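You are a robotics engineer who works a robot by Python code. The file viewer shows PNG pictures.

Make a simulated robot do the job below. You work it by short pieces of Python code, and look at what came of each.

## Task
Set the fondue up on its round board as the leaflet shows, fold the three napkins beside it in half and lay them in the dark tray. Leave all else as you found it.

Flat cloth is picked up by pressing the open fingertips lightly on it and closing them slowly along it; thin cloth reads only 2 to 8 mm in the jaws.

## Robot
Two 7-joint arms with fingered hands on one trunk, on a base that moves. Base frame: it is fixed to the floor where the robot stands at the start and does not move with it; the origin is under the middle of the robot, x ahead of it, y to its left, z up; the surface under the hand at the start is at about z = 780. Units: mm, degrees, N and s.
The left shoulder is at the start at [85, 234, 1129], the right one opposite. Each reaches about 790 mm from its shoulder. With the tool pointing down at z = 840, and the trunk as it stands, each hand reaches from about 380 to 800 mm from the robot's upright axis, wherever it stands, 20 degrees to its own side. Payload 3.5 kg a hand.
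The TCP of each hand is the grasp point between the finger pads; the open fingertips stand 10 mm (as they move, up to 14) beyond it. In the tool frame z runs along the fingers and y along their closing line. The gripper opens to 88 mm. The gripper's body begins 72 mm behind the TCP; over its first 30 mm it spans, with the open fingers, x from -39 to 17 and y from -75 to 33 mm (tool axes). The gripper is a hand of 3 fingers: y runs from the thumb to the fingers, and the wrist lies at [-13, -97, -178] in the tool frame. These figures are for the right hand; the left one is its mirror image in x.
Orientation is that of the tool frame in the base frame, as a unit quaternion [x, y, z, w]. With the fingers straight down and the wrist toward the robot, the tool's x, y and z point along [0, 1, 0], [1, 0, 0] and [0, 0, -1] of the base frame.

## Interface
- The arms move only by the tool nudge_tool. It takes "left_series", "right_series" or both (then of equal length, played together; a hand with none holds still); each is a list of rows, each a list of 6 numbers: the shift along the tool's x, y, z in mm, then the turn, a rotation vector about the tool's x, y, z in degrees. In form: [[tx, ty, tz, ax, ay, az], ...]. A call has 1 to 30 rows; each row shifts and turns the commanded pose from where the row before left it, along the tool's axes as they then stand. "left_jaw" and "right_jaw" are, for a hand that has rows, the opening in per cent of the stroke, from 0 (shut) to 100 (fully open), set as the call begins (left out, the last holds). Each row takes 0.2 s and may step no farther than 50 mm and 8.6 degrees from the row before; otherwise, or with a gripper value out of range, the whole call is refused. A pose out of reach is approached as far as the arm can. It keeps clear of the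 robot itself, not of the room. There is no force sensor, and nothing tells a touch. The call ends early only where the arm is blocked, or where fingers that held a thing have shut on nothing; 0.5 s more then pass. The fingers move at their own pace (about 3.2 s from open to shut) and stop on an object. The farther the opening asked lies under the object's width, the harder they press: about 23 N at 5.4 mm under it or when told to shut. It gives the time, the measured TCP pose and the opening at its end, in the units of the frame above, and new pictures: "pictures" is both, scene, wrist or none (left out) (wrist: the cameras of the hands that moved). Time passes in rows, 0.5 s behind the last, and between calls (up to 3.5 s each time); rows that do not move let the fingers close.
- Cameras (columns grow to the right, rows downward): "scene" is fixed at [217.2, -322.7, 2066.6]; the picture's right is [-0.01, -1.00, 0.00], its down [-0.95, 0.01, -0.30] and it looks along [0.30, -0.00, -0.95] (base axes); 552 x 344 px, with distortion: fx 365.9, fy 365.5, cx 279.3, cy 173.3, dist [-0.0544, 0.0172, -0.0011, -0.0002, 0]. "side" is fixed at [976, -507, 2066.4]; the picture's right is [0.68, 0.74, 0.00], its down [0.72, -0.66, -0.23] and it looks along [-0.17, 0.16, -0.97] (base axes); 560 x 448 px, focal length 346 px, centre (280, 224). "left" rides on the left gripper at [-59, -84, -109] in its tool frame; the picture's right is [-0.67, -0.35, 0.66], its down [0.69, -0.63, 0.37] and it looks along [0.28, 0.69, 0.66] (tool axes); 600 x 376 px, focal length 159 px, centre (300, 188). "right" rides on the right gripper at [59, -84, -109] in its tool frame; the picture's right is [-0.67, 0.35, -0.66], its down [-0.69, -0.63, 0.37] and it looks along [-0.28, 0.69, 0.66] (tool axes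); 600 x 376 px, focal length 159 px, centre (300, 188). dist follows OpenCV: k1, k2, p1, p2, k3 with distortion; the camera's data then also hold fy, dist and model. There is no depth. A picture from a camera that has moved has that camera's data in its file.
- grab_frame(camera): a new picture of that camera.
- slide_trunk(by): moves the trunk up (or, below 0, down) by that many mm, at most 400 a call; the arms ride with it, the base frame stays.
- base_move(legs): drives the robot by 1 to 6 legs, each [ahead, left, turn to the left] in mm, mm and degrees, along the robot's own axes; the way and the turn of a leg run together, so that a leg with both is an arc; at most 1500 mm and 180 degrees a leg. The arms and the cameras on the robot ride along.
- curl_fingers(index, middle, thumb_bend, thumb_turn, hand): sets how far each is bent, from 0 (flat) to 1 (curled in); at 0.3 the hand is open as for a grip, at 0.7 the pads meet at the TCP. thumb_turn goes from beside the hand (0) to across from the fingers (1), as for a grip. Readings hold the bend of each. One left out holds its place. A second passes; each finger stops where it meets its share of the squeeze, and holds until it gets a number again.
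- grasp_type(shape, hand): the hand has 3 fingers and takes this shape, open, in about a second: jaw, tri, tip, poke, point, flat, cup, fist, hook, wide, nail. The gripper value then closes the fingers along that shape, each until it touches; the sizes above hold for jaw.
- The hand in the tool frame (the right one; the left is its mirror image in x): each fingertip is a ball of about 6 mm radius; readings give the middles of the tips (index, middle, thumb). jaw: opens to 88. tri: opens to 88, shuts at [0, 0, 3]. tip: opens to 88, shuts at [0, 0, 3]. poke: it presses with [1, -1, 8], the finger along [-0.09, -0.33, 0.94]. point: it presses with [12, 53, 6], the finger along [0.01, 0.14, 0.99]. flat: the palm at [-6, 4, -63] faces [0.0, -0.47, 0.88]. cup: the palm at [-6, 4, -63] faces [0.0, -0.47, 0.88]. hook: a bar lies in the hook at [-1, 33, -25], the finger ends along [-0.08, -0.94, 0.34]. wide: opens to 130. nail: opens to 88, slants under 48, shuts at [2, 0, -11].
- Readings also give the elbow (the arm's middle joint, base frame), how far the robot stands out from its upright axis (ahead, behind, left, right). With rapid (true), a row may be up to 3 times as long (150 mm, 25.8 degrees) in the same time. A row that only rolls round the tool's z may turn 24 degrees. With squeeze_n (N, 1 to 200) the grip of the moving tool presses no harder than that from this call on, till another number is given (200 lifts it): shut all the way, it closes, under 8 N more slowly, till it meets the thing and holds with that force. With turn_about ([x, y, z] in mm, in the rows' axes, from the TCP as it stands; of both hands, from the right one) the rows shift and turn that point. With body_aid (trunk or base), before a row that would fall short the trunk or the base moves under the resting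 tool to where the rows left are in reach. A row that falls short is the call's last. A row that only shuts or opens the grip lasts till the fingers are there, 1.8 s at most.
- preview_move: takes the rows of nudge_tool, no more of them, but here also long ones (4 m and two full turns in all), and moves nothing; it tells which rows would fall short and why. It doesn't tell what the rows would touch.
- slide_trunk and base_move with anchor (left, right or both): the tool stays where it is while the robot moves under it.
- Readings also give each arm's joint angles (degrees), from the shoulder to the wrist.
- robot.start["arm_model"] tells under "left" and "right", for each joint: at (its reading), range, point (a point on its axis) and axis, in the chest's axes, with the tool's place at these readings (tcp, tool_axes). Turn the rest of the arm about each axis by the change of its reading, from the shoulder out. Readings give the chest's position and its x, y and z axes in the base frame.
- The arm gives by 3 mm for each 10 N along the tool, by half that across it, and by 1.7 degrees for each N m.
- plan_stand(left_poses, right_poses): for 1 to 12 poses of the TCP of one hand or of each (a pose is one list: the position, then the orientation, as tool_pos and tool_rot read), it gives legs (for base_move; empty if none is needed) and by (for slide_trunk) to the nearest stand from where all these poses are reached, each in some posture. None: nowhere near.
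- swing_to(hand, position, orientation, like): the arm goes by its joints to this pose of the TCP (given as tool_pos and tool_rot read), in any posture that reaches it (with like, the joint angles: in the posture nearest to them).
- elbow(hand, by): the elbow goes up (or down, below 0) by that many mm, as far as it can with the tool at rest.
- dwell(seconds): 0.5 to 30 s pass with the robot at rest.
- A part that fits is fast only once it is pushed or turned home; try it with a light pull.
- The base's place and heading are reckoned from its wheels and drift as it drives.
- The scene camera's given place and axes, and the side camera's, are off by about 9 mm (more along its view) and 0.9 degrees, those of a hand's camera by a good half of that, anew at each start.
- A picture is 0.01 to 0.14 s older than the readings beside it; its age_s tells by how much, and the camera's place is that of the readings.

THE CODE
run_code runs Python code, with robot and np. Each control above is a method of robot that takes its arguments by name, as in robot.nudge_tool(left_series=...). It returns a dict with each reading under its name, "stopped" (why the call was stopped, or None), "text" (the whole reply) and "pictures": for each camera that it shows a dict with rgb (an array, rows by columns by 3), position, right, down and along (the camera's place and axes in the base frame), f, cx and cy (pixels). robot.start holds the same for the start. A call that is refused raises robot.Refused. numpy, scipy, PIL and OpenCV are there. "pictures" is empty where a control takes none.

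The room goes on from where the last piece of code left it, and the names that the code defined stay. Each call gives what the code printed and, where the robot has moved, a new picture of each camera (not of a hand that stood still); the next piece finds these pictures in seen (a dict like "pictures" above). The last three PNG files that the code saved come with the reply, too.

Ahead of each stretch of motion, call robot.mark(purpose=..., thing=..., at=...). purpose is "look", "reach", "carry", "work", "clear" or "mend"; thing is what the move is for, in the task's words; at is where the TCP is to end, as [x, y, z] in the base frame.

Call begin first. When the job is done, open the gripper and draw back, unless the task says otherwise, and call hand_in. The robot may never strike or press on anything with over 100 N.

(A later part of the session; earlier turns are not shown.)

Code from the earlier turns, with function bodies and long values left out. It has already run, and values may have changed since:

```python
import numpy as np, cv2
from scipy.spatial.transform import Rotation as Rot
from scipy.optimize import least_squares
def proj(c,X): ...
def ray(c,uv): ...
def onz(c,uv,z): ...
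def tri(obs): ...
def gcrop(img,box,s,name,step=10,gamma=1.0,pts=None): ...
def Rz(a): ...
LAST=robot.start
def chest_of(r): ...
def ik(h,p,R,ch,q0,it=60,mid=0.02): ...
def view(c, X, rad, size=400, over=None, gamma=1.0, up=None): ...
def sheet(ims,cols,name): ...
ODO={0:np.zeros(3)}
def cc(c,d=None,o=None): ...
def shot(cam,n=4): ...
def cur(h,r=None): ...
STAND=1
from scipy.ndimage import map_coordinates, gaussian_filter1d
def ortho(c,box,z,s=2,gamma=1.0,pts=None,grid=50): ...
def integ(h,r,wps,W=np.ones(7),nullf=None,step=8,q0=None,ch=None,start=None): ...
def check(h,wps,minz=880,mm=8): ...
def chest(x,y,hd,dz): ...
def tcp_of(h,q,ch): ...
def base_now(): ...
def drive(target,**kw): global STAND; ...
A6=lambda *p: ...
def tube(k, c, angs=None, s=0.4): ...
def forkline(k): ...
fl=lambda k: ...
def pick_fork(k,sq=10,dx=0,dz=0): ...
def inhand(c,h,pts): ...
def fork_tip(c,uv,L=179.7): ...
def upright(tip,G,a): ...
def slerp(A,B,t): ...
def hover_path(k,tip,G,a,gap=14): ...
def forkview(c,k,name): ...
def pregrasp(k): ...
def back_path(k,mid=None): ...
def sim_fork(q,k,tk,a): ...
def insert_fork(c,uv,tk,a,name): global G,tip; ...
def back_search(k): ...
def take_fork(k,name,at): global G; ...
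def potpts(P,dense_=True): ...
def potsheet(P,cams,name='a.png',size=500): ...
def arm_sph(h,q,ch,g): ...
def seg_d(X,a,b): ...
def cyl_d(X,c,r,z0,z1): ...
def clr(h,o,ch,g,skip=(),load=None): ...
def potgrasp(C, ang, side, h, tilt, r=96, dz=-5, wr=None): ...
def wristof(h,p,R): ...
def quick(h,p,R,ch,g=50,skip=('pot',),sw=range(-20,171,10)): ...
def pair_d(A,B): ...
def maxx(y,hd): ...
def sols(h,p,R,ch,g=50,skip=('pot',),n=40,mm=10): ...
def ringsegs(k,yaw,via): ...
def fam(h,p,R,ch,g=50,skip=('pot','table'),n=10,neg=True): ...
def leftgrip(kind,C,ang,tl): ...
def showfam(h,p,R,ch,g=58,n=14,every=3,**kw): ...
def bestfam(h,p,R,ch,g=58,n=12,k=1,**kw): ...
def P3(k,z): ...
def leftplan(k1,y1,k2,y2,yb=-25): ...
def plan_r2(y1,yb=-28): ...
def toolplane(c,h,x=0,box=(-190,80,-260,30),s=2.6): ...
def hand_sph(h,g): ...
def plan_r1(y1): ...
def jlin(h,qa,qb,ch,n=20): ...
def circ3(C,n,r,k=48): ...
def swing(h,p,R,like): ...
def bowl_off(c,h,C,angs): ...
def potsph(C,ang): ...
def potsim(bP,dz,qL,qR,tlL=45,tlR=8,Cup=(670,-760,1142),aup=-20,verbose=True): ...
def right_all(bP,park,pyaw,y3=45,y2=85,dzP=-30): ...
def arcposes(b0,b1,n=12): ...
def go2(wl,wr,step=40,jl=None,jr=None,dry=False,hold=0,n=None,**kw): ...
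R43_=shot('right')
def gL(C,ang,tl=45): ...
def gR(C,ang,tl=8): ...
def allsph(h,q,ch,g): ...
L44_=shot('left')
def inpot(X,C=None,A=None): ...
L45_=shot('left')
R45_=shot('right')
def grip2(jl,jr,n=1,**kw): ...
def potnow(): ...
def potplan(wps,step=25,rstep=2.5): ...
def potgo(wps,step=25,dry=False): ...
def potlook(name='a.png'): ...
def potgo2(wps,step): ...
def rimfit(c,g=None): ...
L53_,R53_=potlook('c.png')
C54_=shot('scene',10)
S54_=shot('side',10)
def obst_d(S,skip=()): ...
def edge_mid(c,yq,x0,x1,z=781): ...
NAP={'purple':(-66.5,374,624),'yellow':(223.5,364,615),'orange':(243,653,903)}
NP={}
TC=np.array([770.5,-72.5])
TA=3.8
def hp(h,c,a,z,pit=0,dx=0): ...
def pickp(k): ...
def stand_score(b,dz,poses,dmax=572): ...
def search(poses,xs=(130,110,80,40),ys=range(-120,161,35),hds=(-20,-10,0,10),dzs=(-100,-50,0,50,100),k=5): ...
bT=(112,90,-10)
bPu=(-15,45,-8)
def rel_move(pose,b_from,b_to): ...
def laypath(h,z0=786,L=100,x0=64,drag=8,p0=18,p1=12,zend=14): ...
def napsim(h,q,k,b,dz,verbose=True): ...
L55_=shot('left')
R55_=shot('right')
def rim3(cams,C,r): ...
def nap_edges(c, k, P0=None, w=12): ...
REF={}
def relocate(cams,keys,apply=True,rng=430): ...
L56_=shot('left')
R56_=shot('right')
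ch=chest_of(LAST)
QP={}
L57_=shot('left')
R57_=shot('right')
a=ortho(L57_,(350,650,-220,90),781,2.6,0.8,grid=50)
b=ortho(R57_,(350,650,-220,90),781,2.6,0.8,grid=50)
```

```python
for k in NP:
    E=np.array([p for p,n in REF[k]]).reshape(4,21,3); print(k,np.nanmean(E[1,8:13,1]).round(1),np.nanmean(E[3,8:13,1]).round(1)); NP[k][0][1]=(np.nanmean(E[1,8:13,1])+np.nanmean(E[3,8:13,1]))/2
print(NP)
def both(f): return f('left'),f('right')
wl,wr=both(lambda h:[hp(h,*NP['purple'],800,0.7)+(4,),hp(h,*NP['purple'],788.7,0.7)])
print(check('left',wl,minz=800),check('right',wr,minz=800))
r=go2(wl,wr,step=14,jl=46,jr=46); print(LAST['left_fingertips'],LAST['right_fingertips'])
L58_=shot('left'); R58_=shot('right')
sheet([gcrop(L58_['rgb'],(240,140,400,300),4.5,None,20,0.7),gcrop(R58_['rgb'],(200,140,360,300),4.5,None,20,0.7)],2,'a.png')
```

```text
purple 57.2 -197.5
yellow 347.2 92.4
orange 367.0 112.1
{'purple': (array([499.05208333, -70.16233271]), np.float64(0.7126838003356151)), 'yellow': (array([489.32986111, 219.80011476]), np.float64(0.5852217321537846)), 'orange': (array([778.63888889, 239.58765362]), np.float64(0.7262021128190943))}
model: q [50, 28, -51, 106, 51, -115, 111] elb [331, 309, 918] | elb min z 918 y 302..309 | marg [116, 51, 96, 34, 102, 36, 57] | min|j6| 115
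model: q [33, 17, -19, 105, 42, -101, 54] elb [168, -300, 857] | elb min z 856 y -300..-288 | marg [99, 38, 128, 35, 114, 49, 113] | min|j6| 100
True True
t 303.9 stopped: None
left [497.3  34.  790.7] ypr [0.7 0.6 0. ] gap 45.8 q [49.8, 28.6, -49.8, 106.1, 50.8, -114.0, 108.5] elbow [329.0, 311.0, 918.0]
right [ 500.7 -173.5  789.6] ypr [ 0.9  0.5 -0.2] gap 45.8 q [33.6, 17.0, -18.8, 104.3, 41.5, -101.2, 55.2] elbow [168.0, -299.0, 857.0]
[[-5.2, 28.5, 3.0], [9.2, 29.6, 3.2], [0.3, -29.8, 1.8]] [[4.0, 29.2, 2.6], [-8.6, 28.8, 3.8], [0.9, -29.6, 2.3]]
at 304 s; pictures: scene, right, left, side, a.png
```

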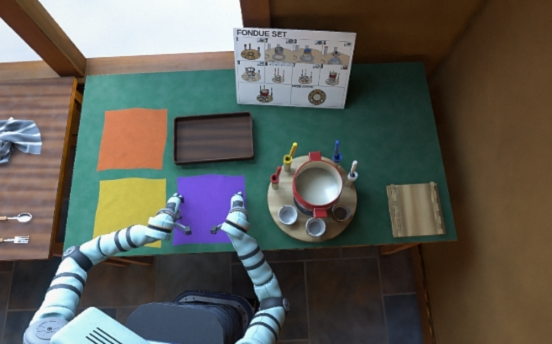

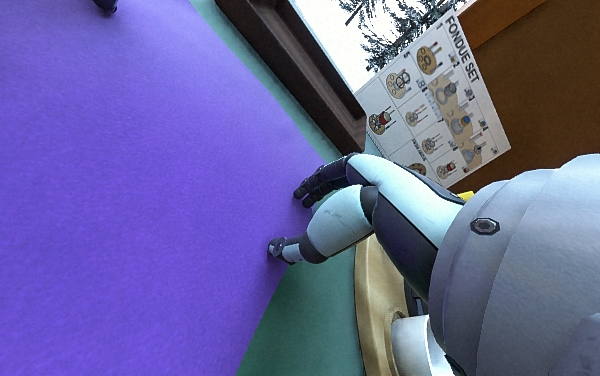

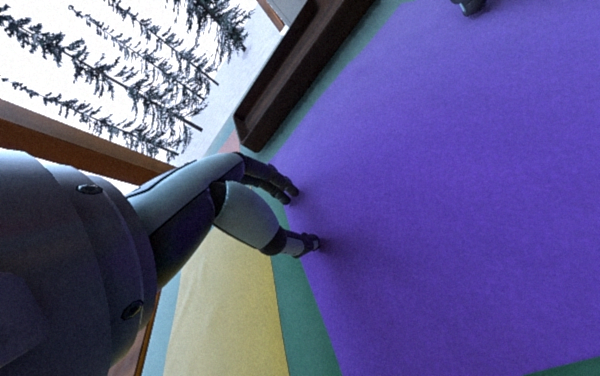

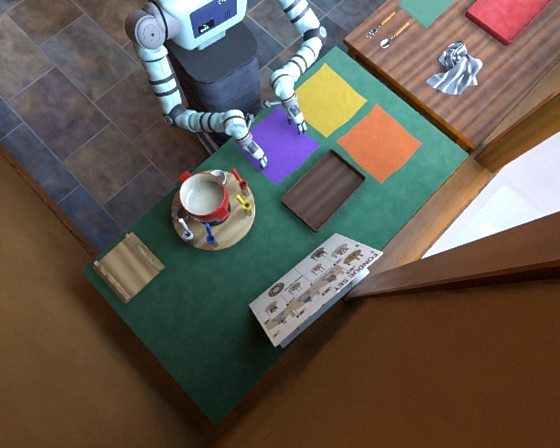

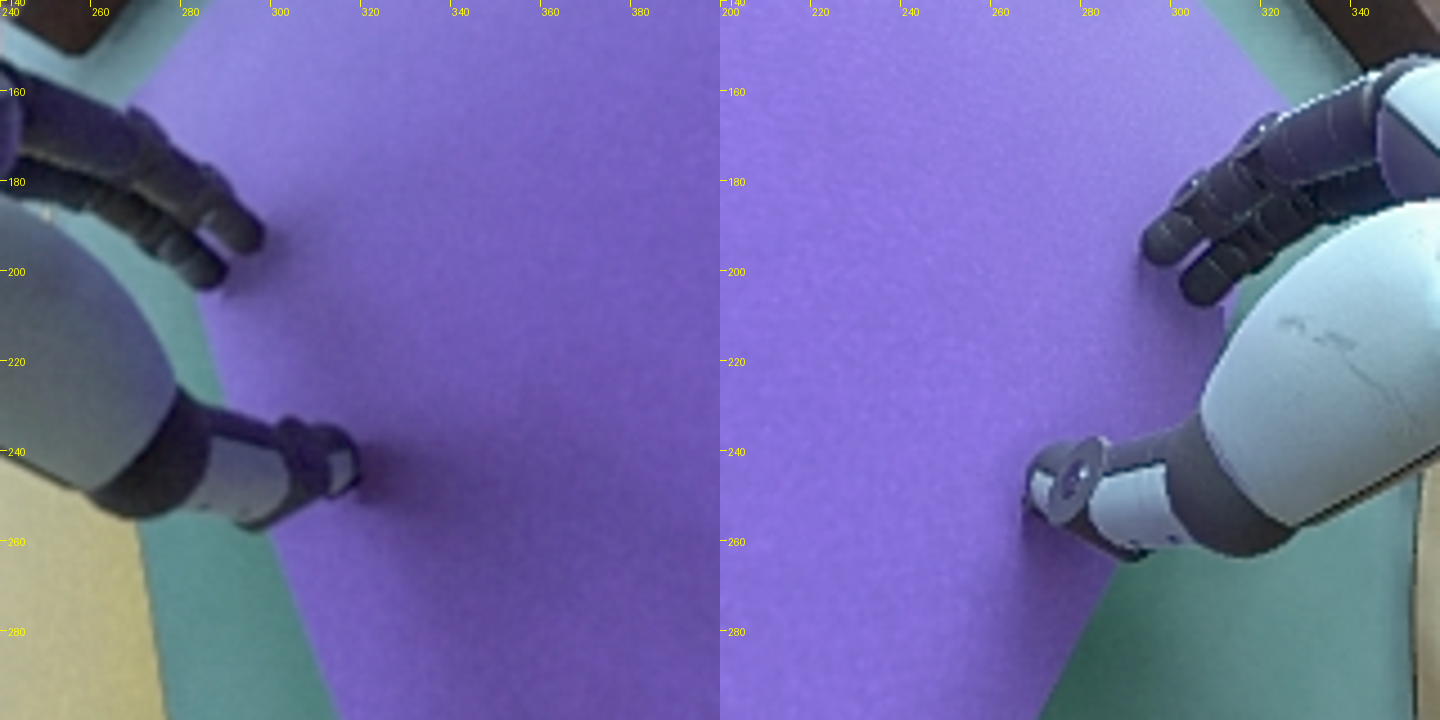

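```python
robot.mark(purpose='work',thing='purple napkin (fold in half)',at=[510,-70,915])
r=grip2(0,0,n=6,squeeze_n=7)
L59_=shot('left'); R59_=shot('right'); C59_=shot('scene',4); S59_=shot('side',4)
sheet([gcrop(L59_['rgb'],(240,140,400,300),4.5,None,20,0.7),gcrop(R59_['rgb'],(200,140,360,300),4.5,None,20,0.7)],2,'a.png')
P_=np.array([p for p,n in REF['purple'] if np.isfinite(p[0])])
sheet([ortho(c,(350,650,-220,90),781,2.2,0.8,pts=P_) for c in (C59_,S59_)],2,'b.png')
```

```text
t 307.8 stopped: None
left [497.3  33.5 791. ] ypr [0.7 0.8 0. ] gap 2.9 q [49.8, 28.6, -49.9, 106.1, 50.6, -113.9, 108.5] elbow [329.0, 311.0, 918.0]
right [ 500.7 -174.1  790.3] ypr [ 0.9  0.5 -0.2] gap 0.0 q [33.6, 17.0, -18.7, 104.3, 41.6, -101.4, 55.3] elbow [169.0, -299.0, 857.0]
[[-3.8, 3.3, 2.3], [8.8, -3.0, 3.3], [0.8, -13.7, 2.2]] [[5.3, 1.7, 3.1], [-10.9, -0.6, 2.8], [0.6, -11.4, 3.4]]
at 308 s; pictures: scene, right, left, side, a.png, b.png
```

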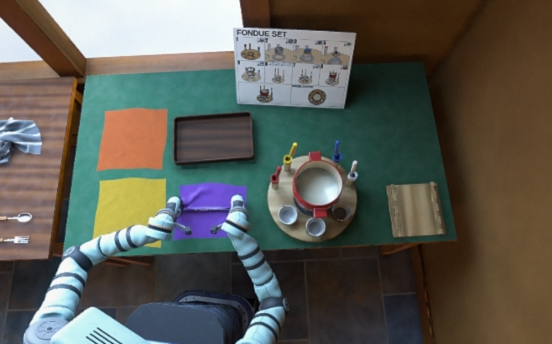

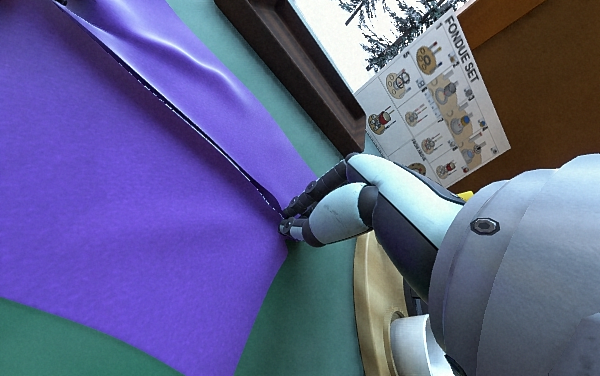

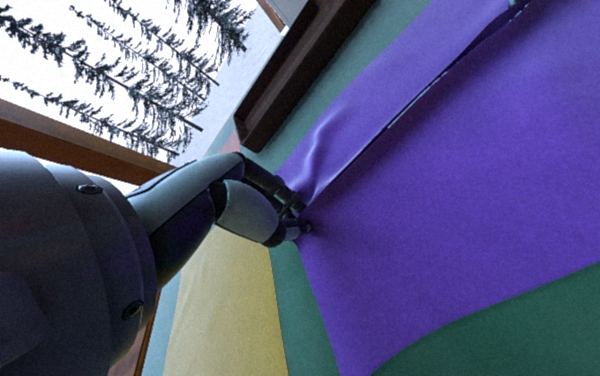

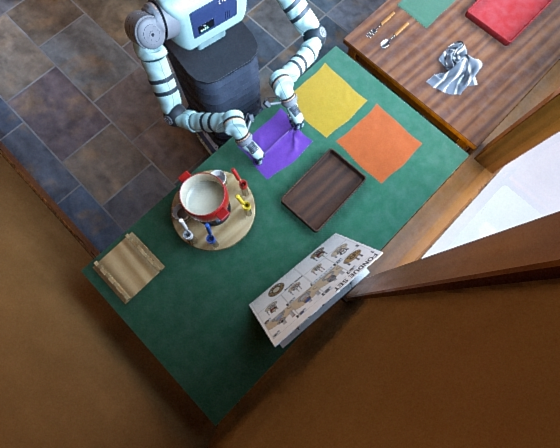

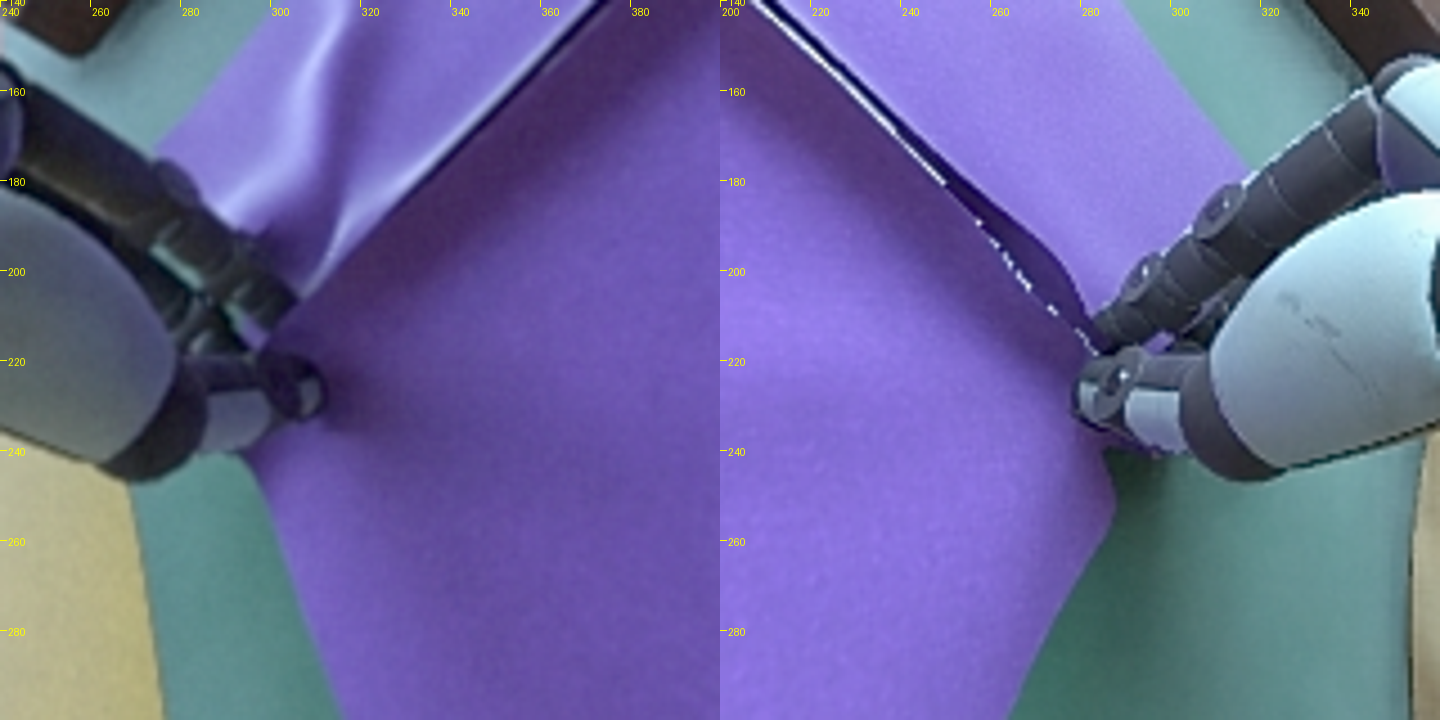

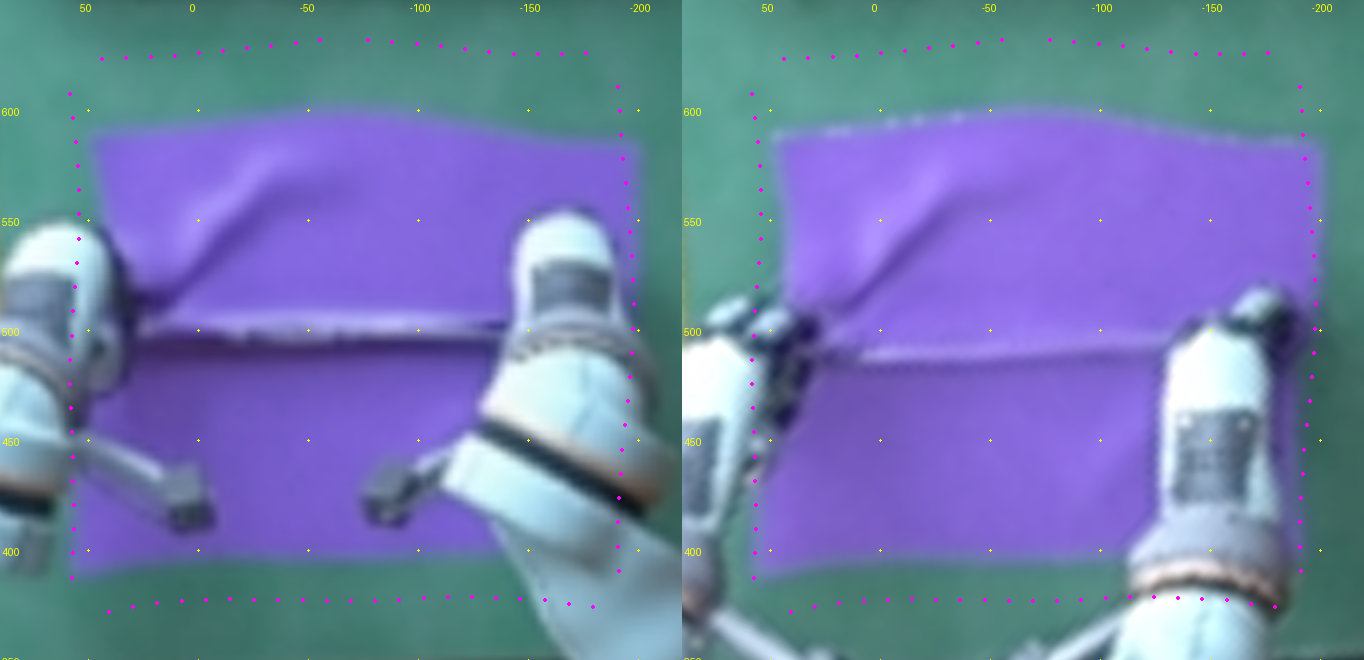

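```python
wl,wr=both(lambda h:[hp(h,*NP['purple'],850,0.7,0)+(30,),hp(h,*NP['purple'],915,3,10)])
print(check('left',wl,minz=800),check('right',wr,minz=800))
r=go2(wl,wr,step=20); print(LAST['left_fingertips'],LAST['right_fingertips'])
L60_=shot('left'); R60_=shot('right'); C60_=shot('scene',4); S60_=shot('side',4)
X=[505,-70,860]
sheet([view(c,X,170,600,gamma=0.8)[0] for c in (L60_,R60_,C60_,S60_)],2,'a.png')
```

```text
model: q [58, 25, -37, 112, 73, -143, 119] elb [358, 281, 948] | elb min z 917 y 281..307 | marg [112, 48, 98, 32, 91, 21, 53] | min|j6| 117
model: q [45, 13, -9, 111, 58, -128, 64] elb [225, -278, 889] | elb min z 859 y -299..-278 | marg [100, 36, 129, 33, 106, 36, 108] | min|j6| 102
True True
t 310.2 stopped: None
left [508.2  32.6 913.4] ypr [0.5 3.  0.1] gap 3.2 q [59.1, 27.4, -39.0, 113.1, 73.1, -139.6, 118.3] elbow [363.0, 289.0, 956.0]
right [ 511.2 -172.7  913.1] ypr [ 0.9  3.  -0.2] gap 0.0 q [45.0, 11.7, -8.9, 111.7, 55.5, -128.9, 63.8] elbow [225.0, -271.0, 886.0]
[[-4.3, 1.2, 2.2], [8.8, -3.0, 3.3], [0.4, -12.0, 1.1]] [[5.3, 1.7, 3.1], [-9.7, -1.7, 3.0], [-0.7, -9.7, 3.2]]
at 311 s; pictures: scene, right, left, side, a.png
```

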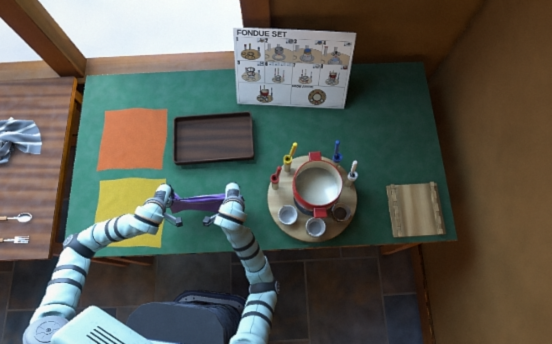

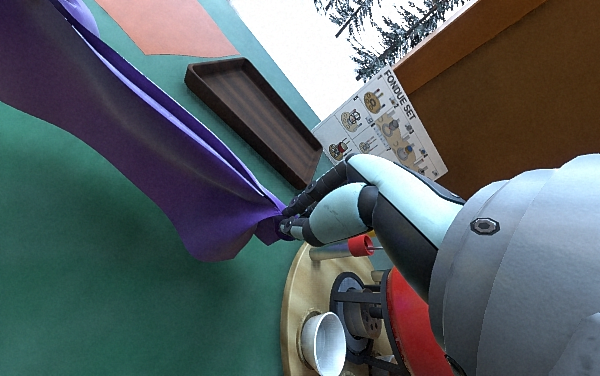

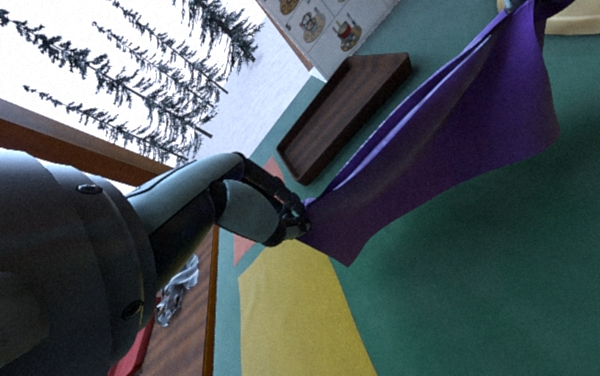

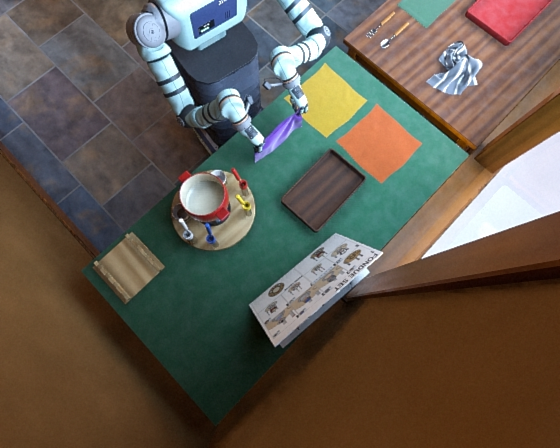

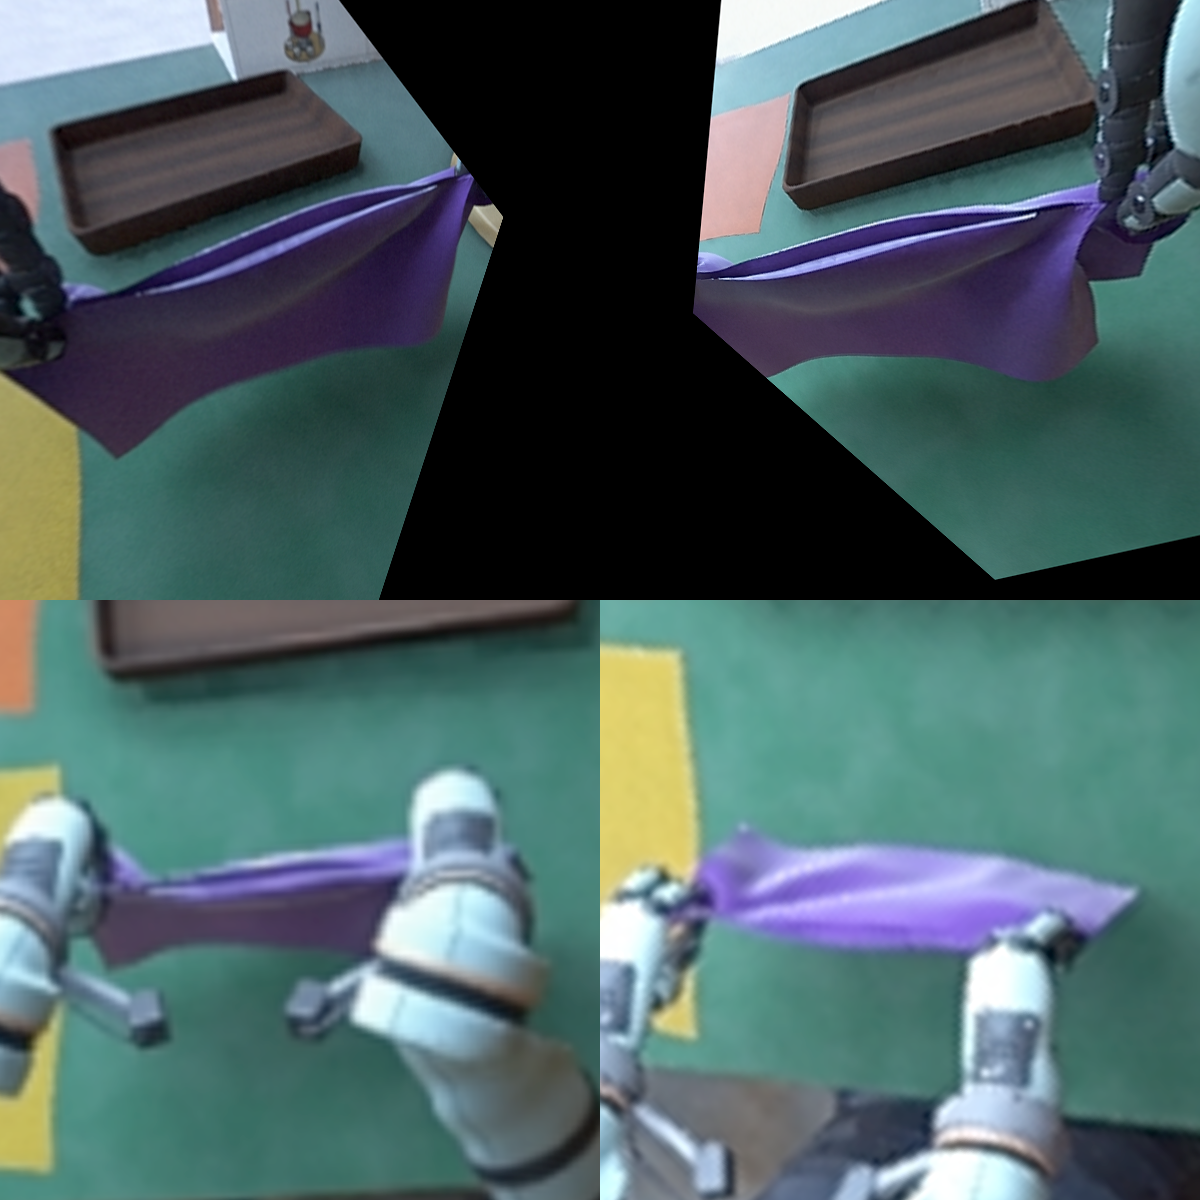

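```python
VS=[view(c,[505,-70,860],170,600,gamma=0.8)[1] for c in (L60_,R60_,C60_,S60_)]
print('near-left',tri([(VS[0],(118,458)),(VS[2],(108,367))]))
print('near-right',tri([(VS[0],(440,338)),(VS[1],(497,345))]))
print('far-right',tri([(VS[1],(543,276)),(VS[3],(538,288))]))
for z in (800,810,820): print(z,'far-left',onz(VS[3],(145,226),z).round(),'far mid',onz(VS[3],(330,250),z).round(),'near mid',onz(VS[2],(240,343),z).round(),onz(VS[0],(270,373),z).round(),onz(VS[1],(280,355),z).round())
```

```text
near-left (array([483.69916928,  61.90775734, 795.15417491]), [[0.5, -1.0], [-0.6, 0.8]])
near-right (array([ 483.6187807 , -183.56683962,  776.04395326]), [[-4.5, -11.6], [0.6, 15.0]])
far-right (array([ 516.88206472, -201.42409595,  829.22716455]), [[-2.9, -1.1], [1.9, 1.8]])
800 far-left [517.  51. 800.] far mid [515. -67. 800.] near mid [494. -21. 800.] [494. -42. 800.] [493. -37. 800.]
810 far-left [520.  47. 810.] far mid [519. -70. 810.] near mid [492. -24. 810.] [490. -42. 810.] [489. -41. 810.]
820 far-left [524.  42. 820.] far mid [523. -74. 820.] near mid [490. -26. 820.] [487. -41. 820.] [486. -44. 820.]
at 311 s; pictures: none, as the robot has not moved
```

```python
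robot.mark(purpose='carry',thing='purple napkin',at=[720,-76,806])
def carry_to_tray(z=944,x0=66,pit=18,bT=bT):
    b=base_now(); W=[]
    for h in('left','right'):
        p,R=cur(h); e=rel_move(hp(h,TC,TA,z,pit,x0),bT,b); W.append([(np.r_[p[:2]*.8+e[0][:2]*.2,z-3],slerp(R,e[1],.25),30),e])
    ok=check('left',W[0],minz=850)&check('right',W[1],minz=850); ch=chest_of(LAST); o=integ('right',LAST,W[1]); c=clr('right',o,ch,10,skip=('table',)); print(W[0][-1][0].round(),W[1][-1][0].round(),c)
    BB,leg=arcposes(b,bT,12); best={}
    for bb in BB:
        for k,v in clr('right',[(o[-1][0],)],chest(*bb,0),10).items(): best[k]=min(best.get(k,999),v)
    print('drive',leg,best)
    if ok and min(c.values())>8 and min(best.values())>8:
        r=go2(*W,step=32)
        if r and not r['stopped']: drive(bT); return True
carry_to_tray()
L61_=shot('left'); R61_=shot('right'); C61_=shot('scene',4); S61_=shot('side',4)
def traypts(z=810,hx=89,hy=144):
    cs=[np.array([*TC,z])+Rz(TA).apply([a*hx,b*hy,0]) for a,b in((1,1),(1,-1),(-1,-1),(-1,1),(1,1))]; return [np.linspace(a,b,12) for a,b in zip(cs[:-1],cs[1:])]
sheet([view(c,[790,-72,840],200,650,gamma=0.7,over=traypts())[0] for c in (L61_,R61_,C61_,S61_)],2,'a.png')
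x=relocate([L61_,R61_],['orange','yellow'],apply=False)
```

```text
model: q [80, 23, -49, 67, 42, -94, 96] elb [405, 224, 1042] | elb min z 958 y 223..284 | marg [90, 46, 98, 32, 91, 23, 52] | min|j6| 94
model: q [71, 19, -12, 56, 44, -66, 23] elb [315, -280, 1006] | elb min z 890 y -292..-274 | marg [99, 36, 135, 34, 107, 37, 110] | min|j6| 66
[700.   1. 944.] [ 724. -203.  944.] {'fred': 2, 'fyel': 52, 'pot': 86, 'board': 114}
drive [119.44076468495243, 89.84181596880175, -3.002663385872901] {'fred': 9, 'fyel': 60, 'pot': 90, 'stand': 149, 'board': 144, 'leaflet': 83}
shift [-0.24  3.31 -0.34  0.03] 26 res 0.32
   right 15 [ 0.1 -0.1  0.1]
   left 11 [ 0.   0.1 -0. ]
at 311 s; pictures: a.png
```

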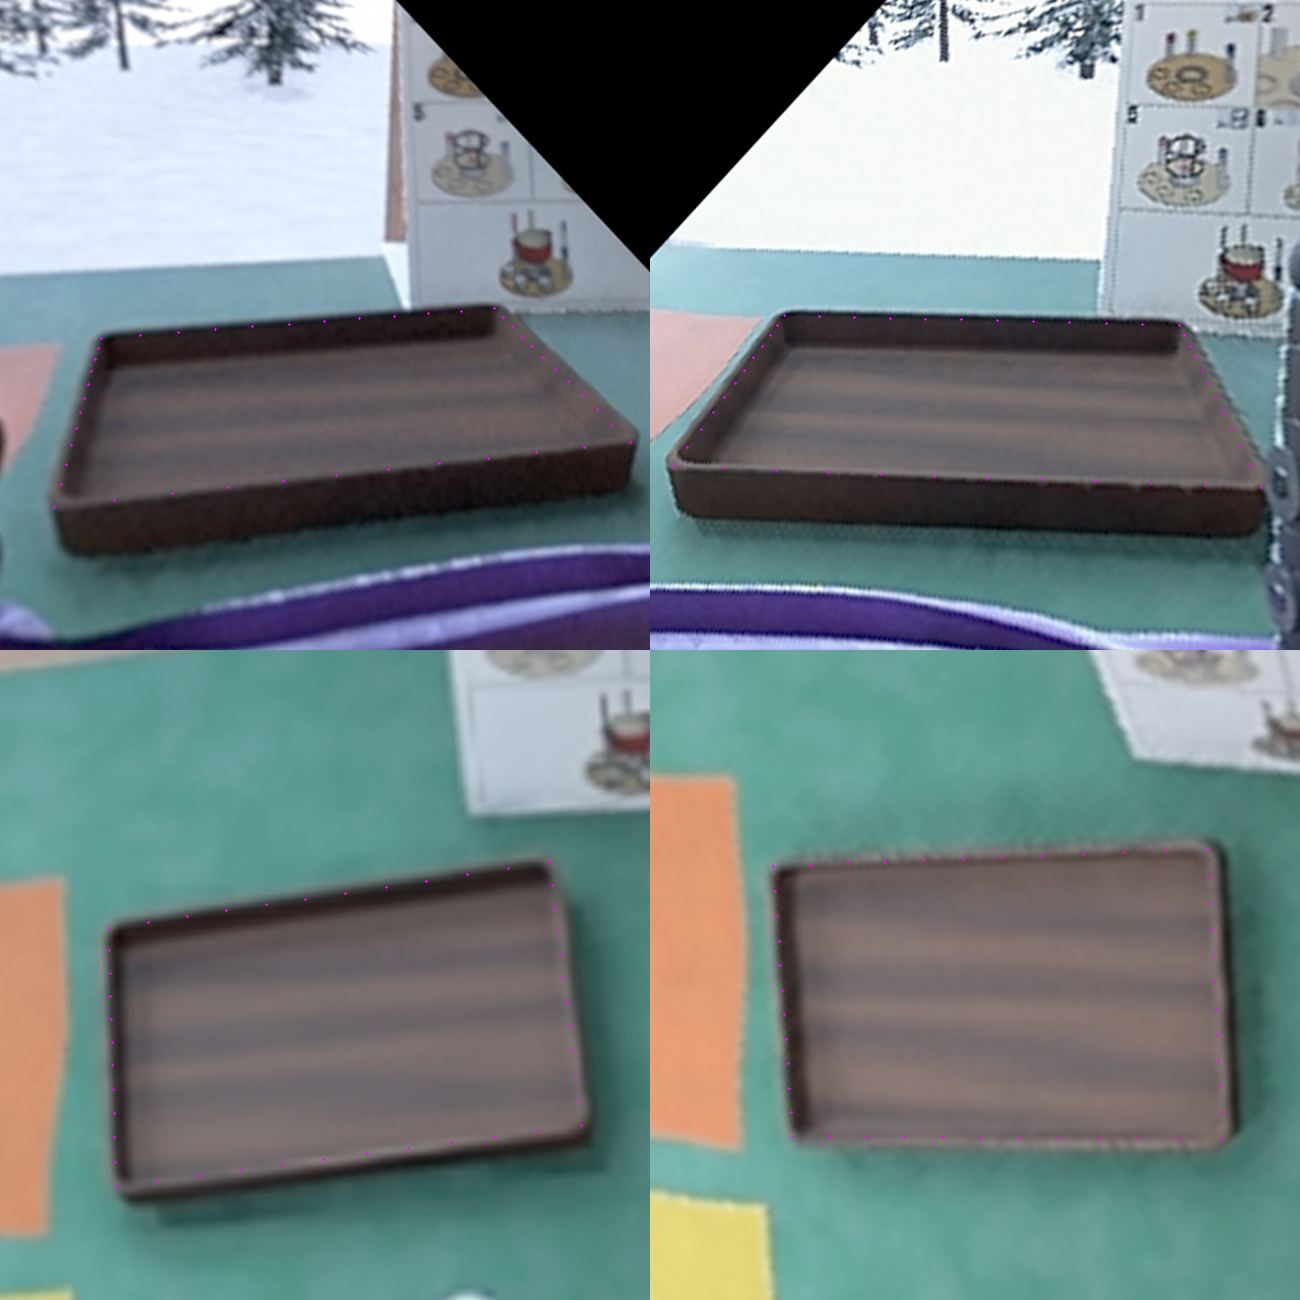

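```python
b=base_now(); wl,wr=both(lambda h:[hp(h,NP['purple'][0],3,944,8,45)])
ok=check('left',wl,minz=850)&check('right',wr,minz=850); o=integ('right',LAST,wr); BB,leg=arcposes(b,bT,12); best={}
for bb in BB:
    for k,v in clr('right',[(o[-1][0],)],chest(*bb,0),10).items(): best[k]=min(best.get(k,999),v)
print(best)
if ok and min(best.values())>15:
    r=go2(wl,wr,step=28); drive(bT)
    L61_=shot('left'); R61_=shot('right'); C61_=shot('scene',4); S61_=shot('side',4)
    sheet([view(c,[740,-72,830],200,650,gamma=0.7,over=traypts())[0] for c in (L61_,R61_,C61_,S61_)],2,'a.png')
    x=relocate([L61_,R61_],['orange','yellow'],apply=False)
```

```text
model: q [63, 27, -38, 110, 70, -140, 119] elb [376, 282, 974] | elb min z 957 y 281..285 | marg [107, 50, 108, 32, 90, 22, 51] | min|j6| 140
model: q [51, 14, -8, 106, 54, -119, 57] elb [249, -281, 909] | elb min z 889 y -280..-274 | marg [112, 35, 138, 33, 108, 37, 110] | min|j6| 119
{'fred': 80, 'board': 87, 'fyel': 143, 'pot': 137, 'table': 78}
t 312.3 stopped: None
left [539.2  35.1 943.8] ypr [ 3.3  7.9 -0.1] gap 2.9 q [62.9, 27.7, -37.9, 109.9, 69.2, -138.1, 116.8] elbow [375.0, 283.0, 973.0]
right [ 549.2 -170.7  944. ] ypr [2.7 8.3 0.1] gap 0.0 q [50.5, 14.2, -8.8, 106.6, 52.9, -119.5, 58.4] elbow [247.0, -280.0, 908.0]
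t 314.3 stopped: None
left [673.5  73.5 943.8] ypr [ 0.2  8.  -0.1] gap 2.9 q [62.9, 27.7, -37.9, 110.0, 69.2, -138.1, 116.8] elbow [524.0, 328.0, 973.0]
right [ 671.9 -133.1  943.9] ypr [-0.4  8.1  0.1] gap 0.0 q [50.5, 14.1, -8.7, 106.6, 53.2, -119.9, 58.5] elbow [367.0, -228.0, 908.0]
base [130.4, 96.8, -11.9] [112.6  94.4 -10.4]
shift [ 0.21  1.46 -0.08  0.59] 67 res 0.27
   right 17 [-0.3 -0.6  0.3]
   left 50 [-0.   0.4 -0. ]
at 316 s; pictures: scene, right, left, side, a.png
```

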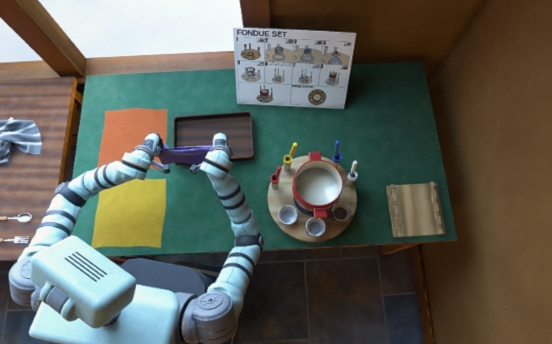

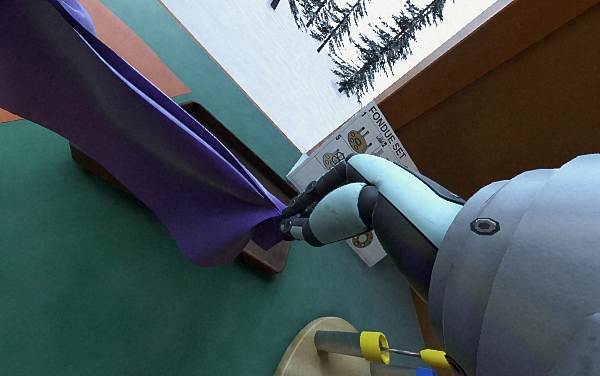

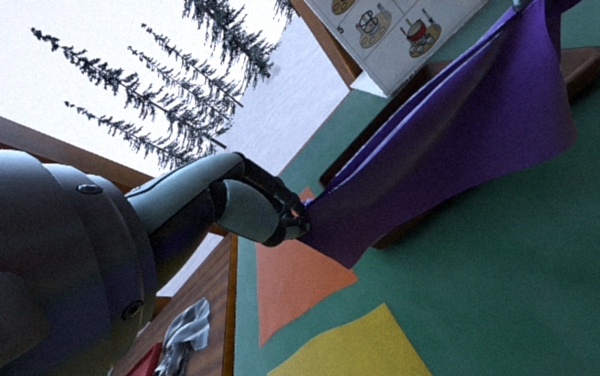

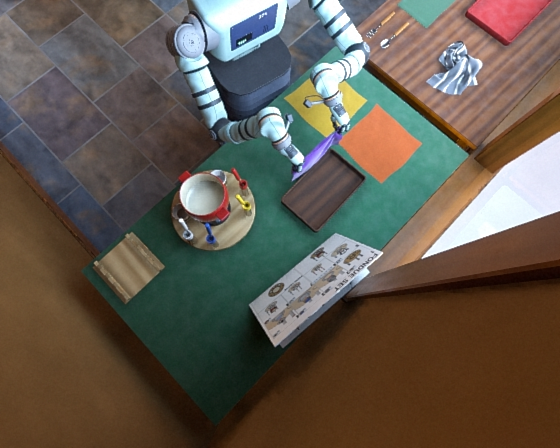

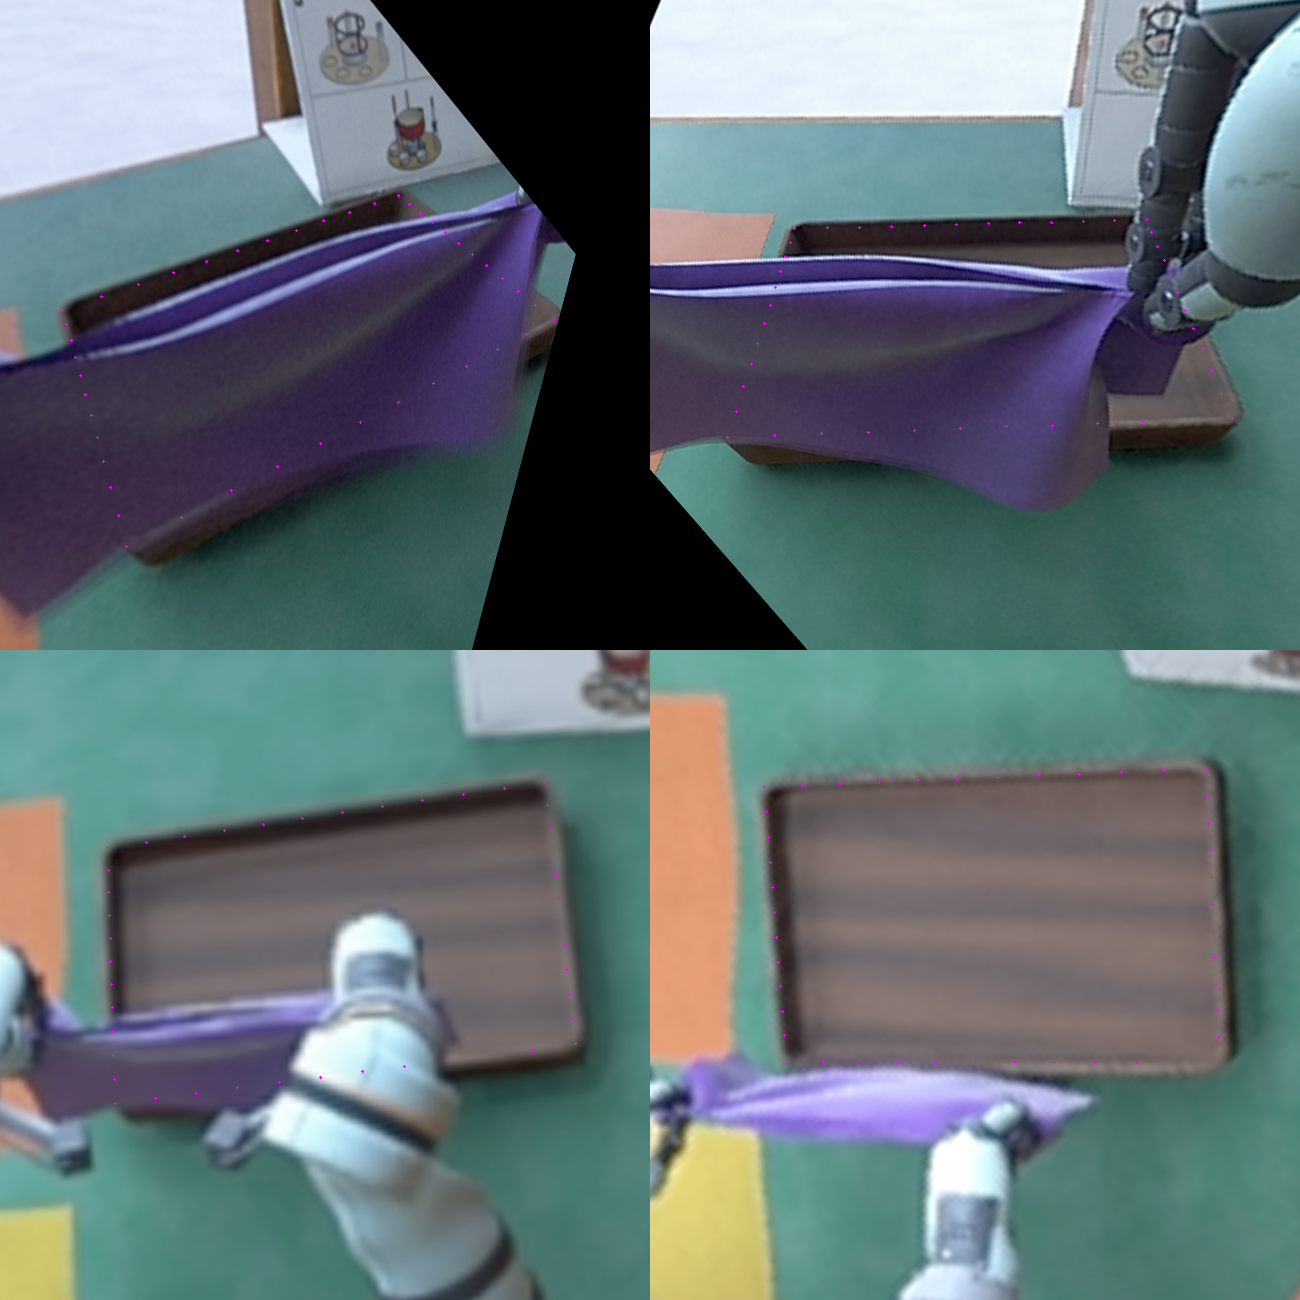

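```python
ODO[STAND]=ODO[STAND]+x[:3]
wl,wr=both(lambda h:[hp(h,TC,TA,944,16,55)+(25,),hp(h,TC,TA,908,18,68)])
ch=chest_of(LAST); ok=check('left',wl,minz=850)&check('right',wr,minz=850); c_=clr('right',integ('right',LAST,wr),ch,10,skip=('table',)); print(c_)
if ok and min(c_.values())>8:
    r=go2(wl,wr,step=26,hold=2)
    L62_=shot('left'); R62_=shot('right'); C62_=shot('scene',4); S62_=shot('side',4)
    sheet([view(c,[800,-72,830],200,700,gamma=0.6,over=traypts(812))[0] for c in (L62_,R62_,C62_,S62_)],2,'a.png')
```

```text
model: q [77, 22, -52, 66, 39, -91, 97] elb [547, 269, 1027] | elb min z 975 y 269..322 | marg [92, 45, 95, 36, 96, 26, 55] | min|j6| 90
model: q [69, 18, -13, 54, 42, -61, 21] elb [428, -230, 991] | elb min z 912 y -242..-229 | marg [101, 38, 134, 39, 110, 47, 116] | min|j6| 60
{'fred': 13, 'leaflet': 64, 'fyel': 66, 'board': 77}
t 318.8 stopped: None
left [831.8  34.3 908.5] ypr [ 3.8 18.1 -0.2] gap 2.9 q [76.7, 22.1, -50.3, 66.6, 38.5, -89.7, 95.6] elbow [545.0, 268.9, 1024.0]
right [ 845.1 -171.   908.1] ypr [ 3.6 18.   0.1] gap 0.0 q [68.2, 18.3, -13.5, 55.3, 40.4, -61.5, 24.1] elbow [425.0, -233.0, 989.0]
at 319 s; pictures: scene, right, left, side, a.png
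```

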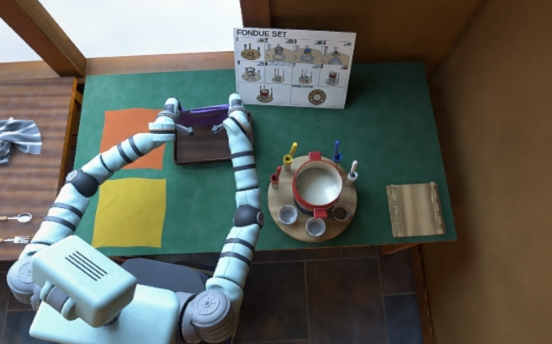

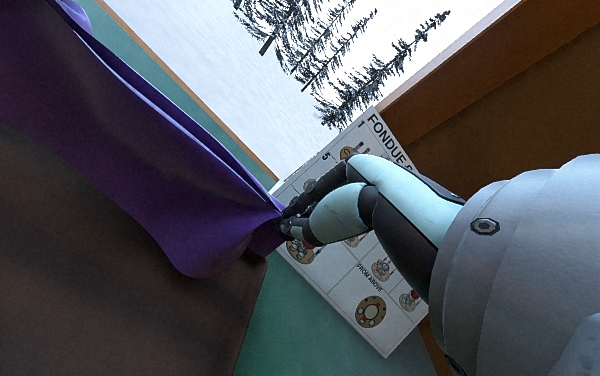

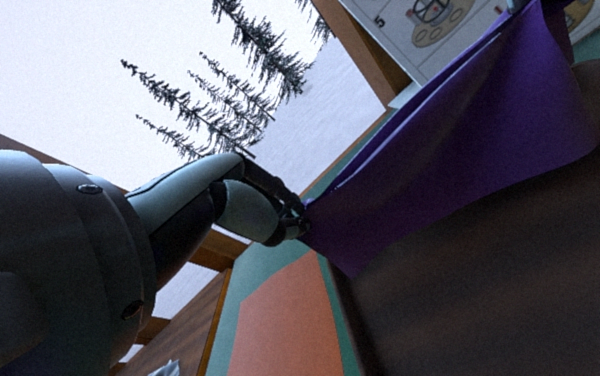

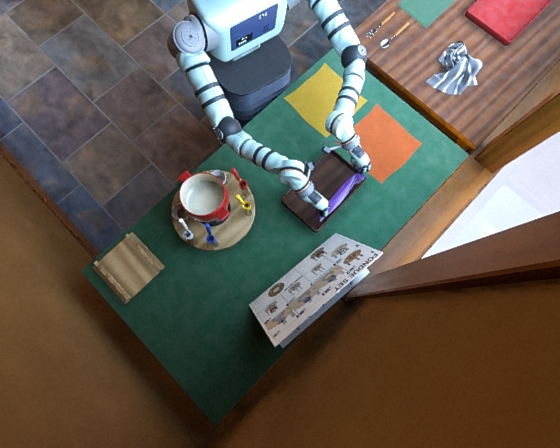

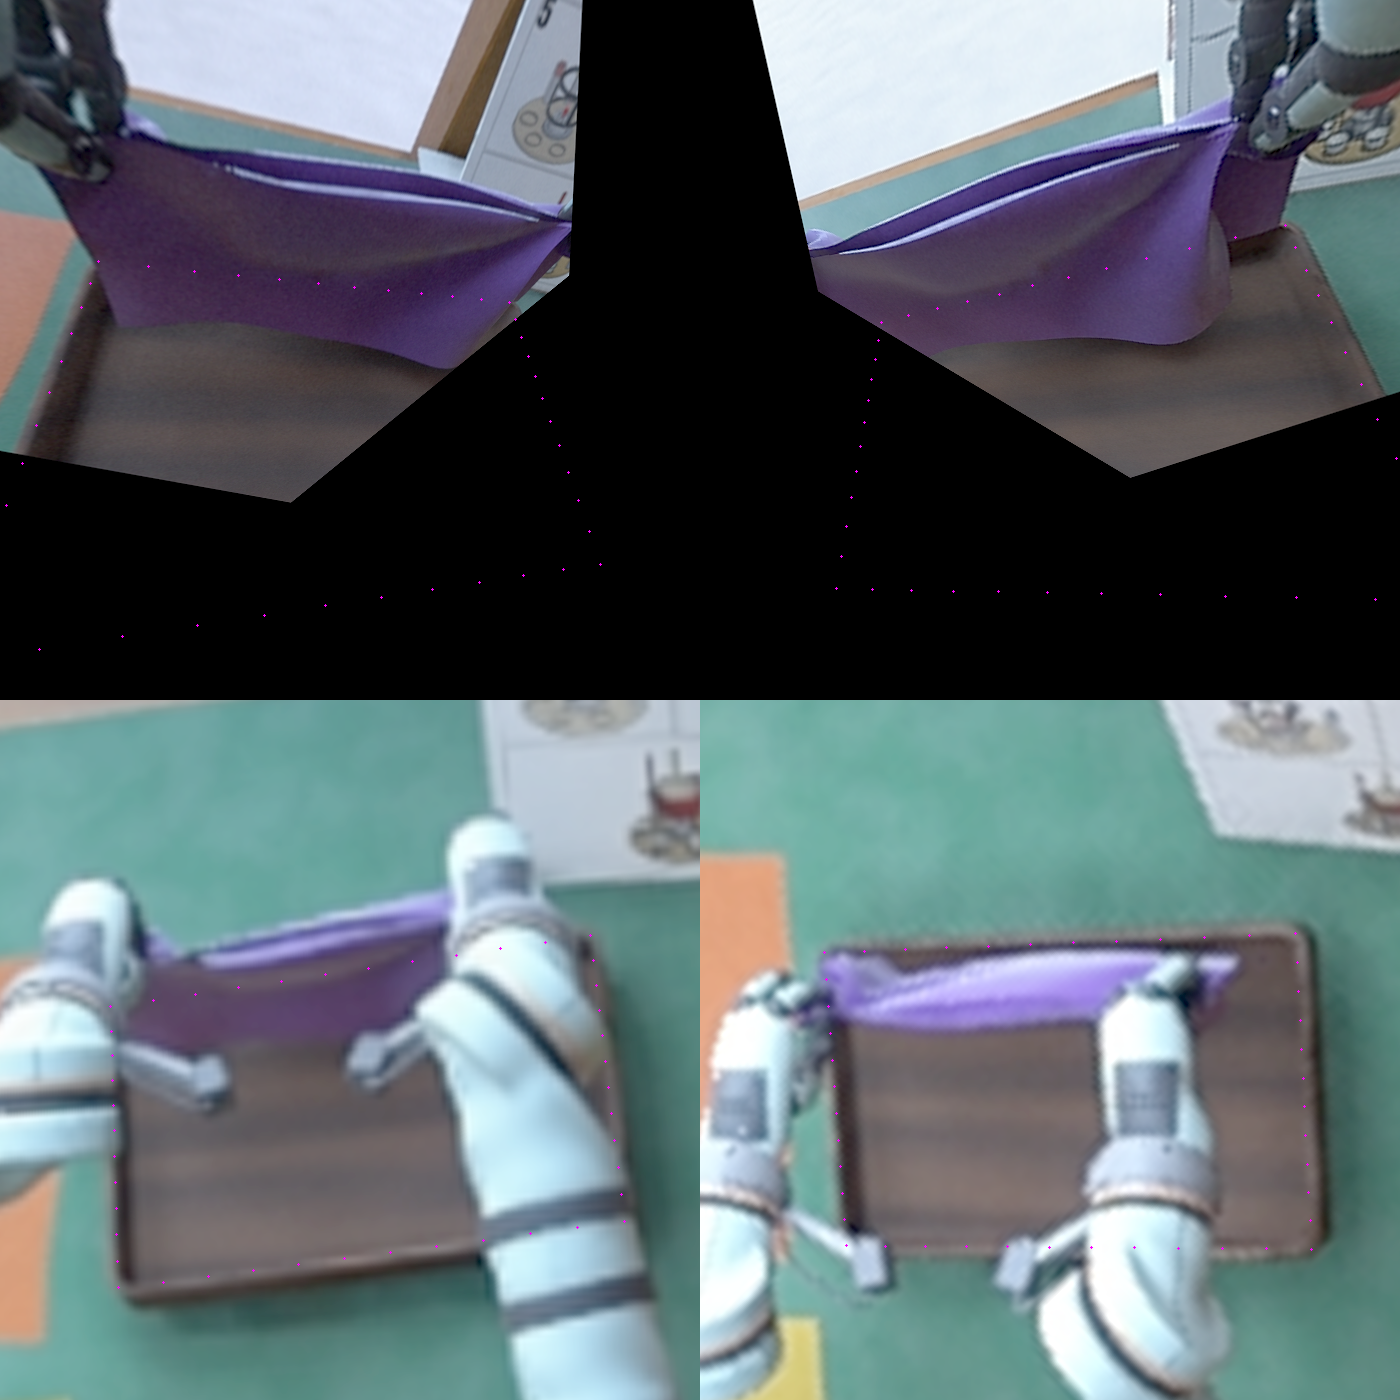

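```python
def layarc(h,z0=787,pts=((48,111,18),(20,98,18),(-12,73,17),(-39,44,16),(-56,21,15))):
    return [hp(h,TC,TA,z0+hh,p,dx)+(14,) for dx,hh,p in pts]
wl,wr=both(layarc)
ch=chest_of(LAST); ok=check('left',wl,minz=850)&check('right',wr,minz=850); c_=clr('right',integ('right',LAST,wr),ch,10,skip=('table',)); print(c_)
if ok and min(c_.values())>8:
    r=go2(wl,wr,step=16)
    L63_=shot('left'); R63_=shot('right'); C63_=shot('scene',4); S63_=shot('side',4)
    sheet([view(c,[770,-72,795],185,700,gamma=0.6,over=traypts(812))[0] for c in (L63_,R63_,C63_,S63_)],2,'a.png')
```

```text
model: q [59, 19, -54, 87, 34, -108, 113] elb [502, 290, 936] | elb min z 936 y 268..289 | marg [94, 42, 93, 57, 126, 56, 59] | min|j6| 92
model: q [40, 22, -14, 88, 40, -69, 30] elb [319, -267, 884] | elb min z 883 y -267..-237 | marg [103, 42, 133, 56, 122, 94, 142] | min|j6| 62
{'fred': 13, 'board': 51, 'fyel': 63, 'leaflet': 71}
t 322.0 stopped: None
left [707.7  26.5 808. ] ypr [ 3.6 15.2  0.3] gap 2.9 q [59.2, 20.3, -54.8, 88.3, 33.4, -106.3, 112.1] elbow [501.0, 296.1, 938.0]
right [ 720.3 -178.9  808.8] ypr [ 3.9 15.1  0. ] gap 0.0 q [40.2, 20.8, -14.0, 88.3, 37.3, -69.7, 31.5] elbow [317.0, -263.0, 881.0]
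at 322 s; pictures: scene, right, left, side, a.png
```

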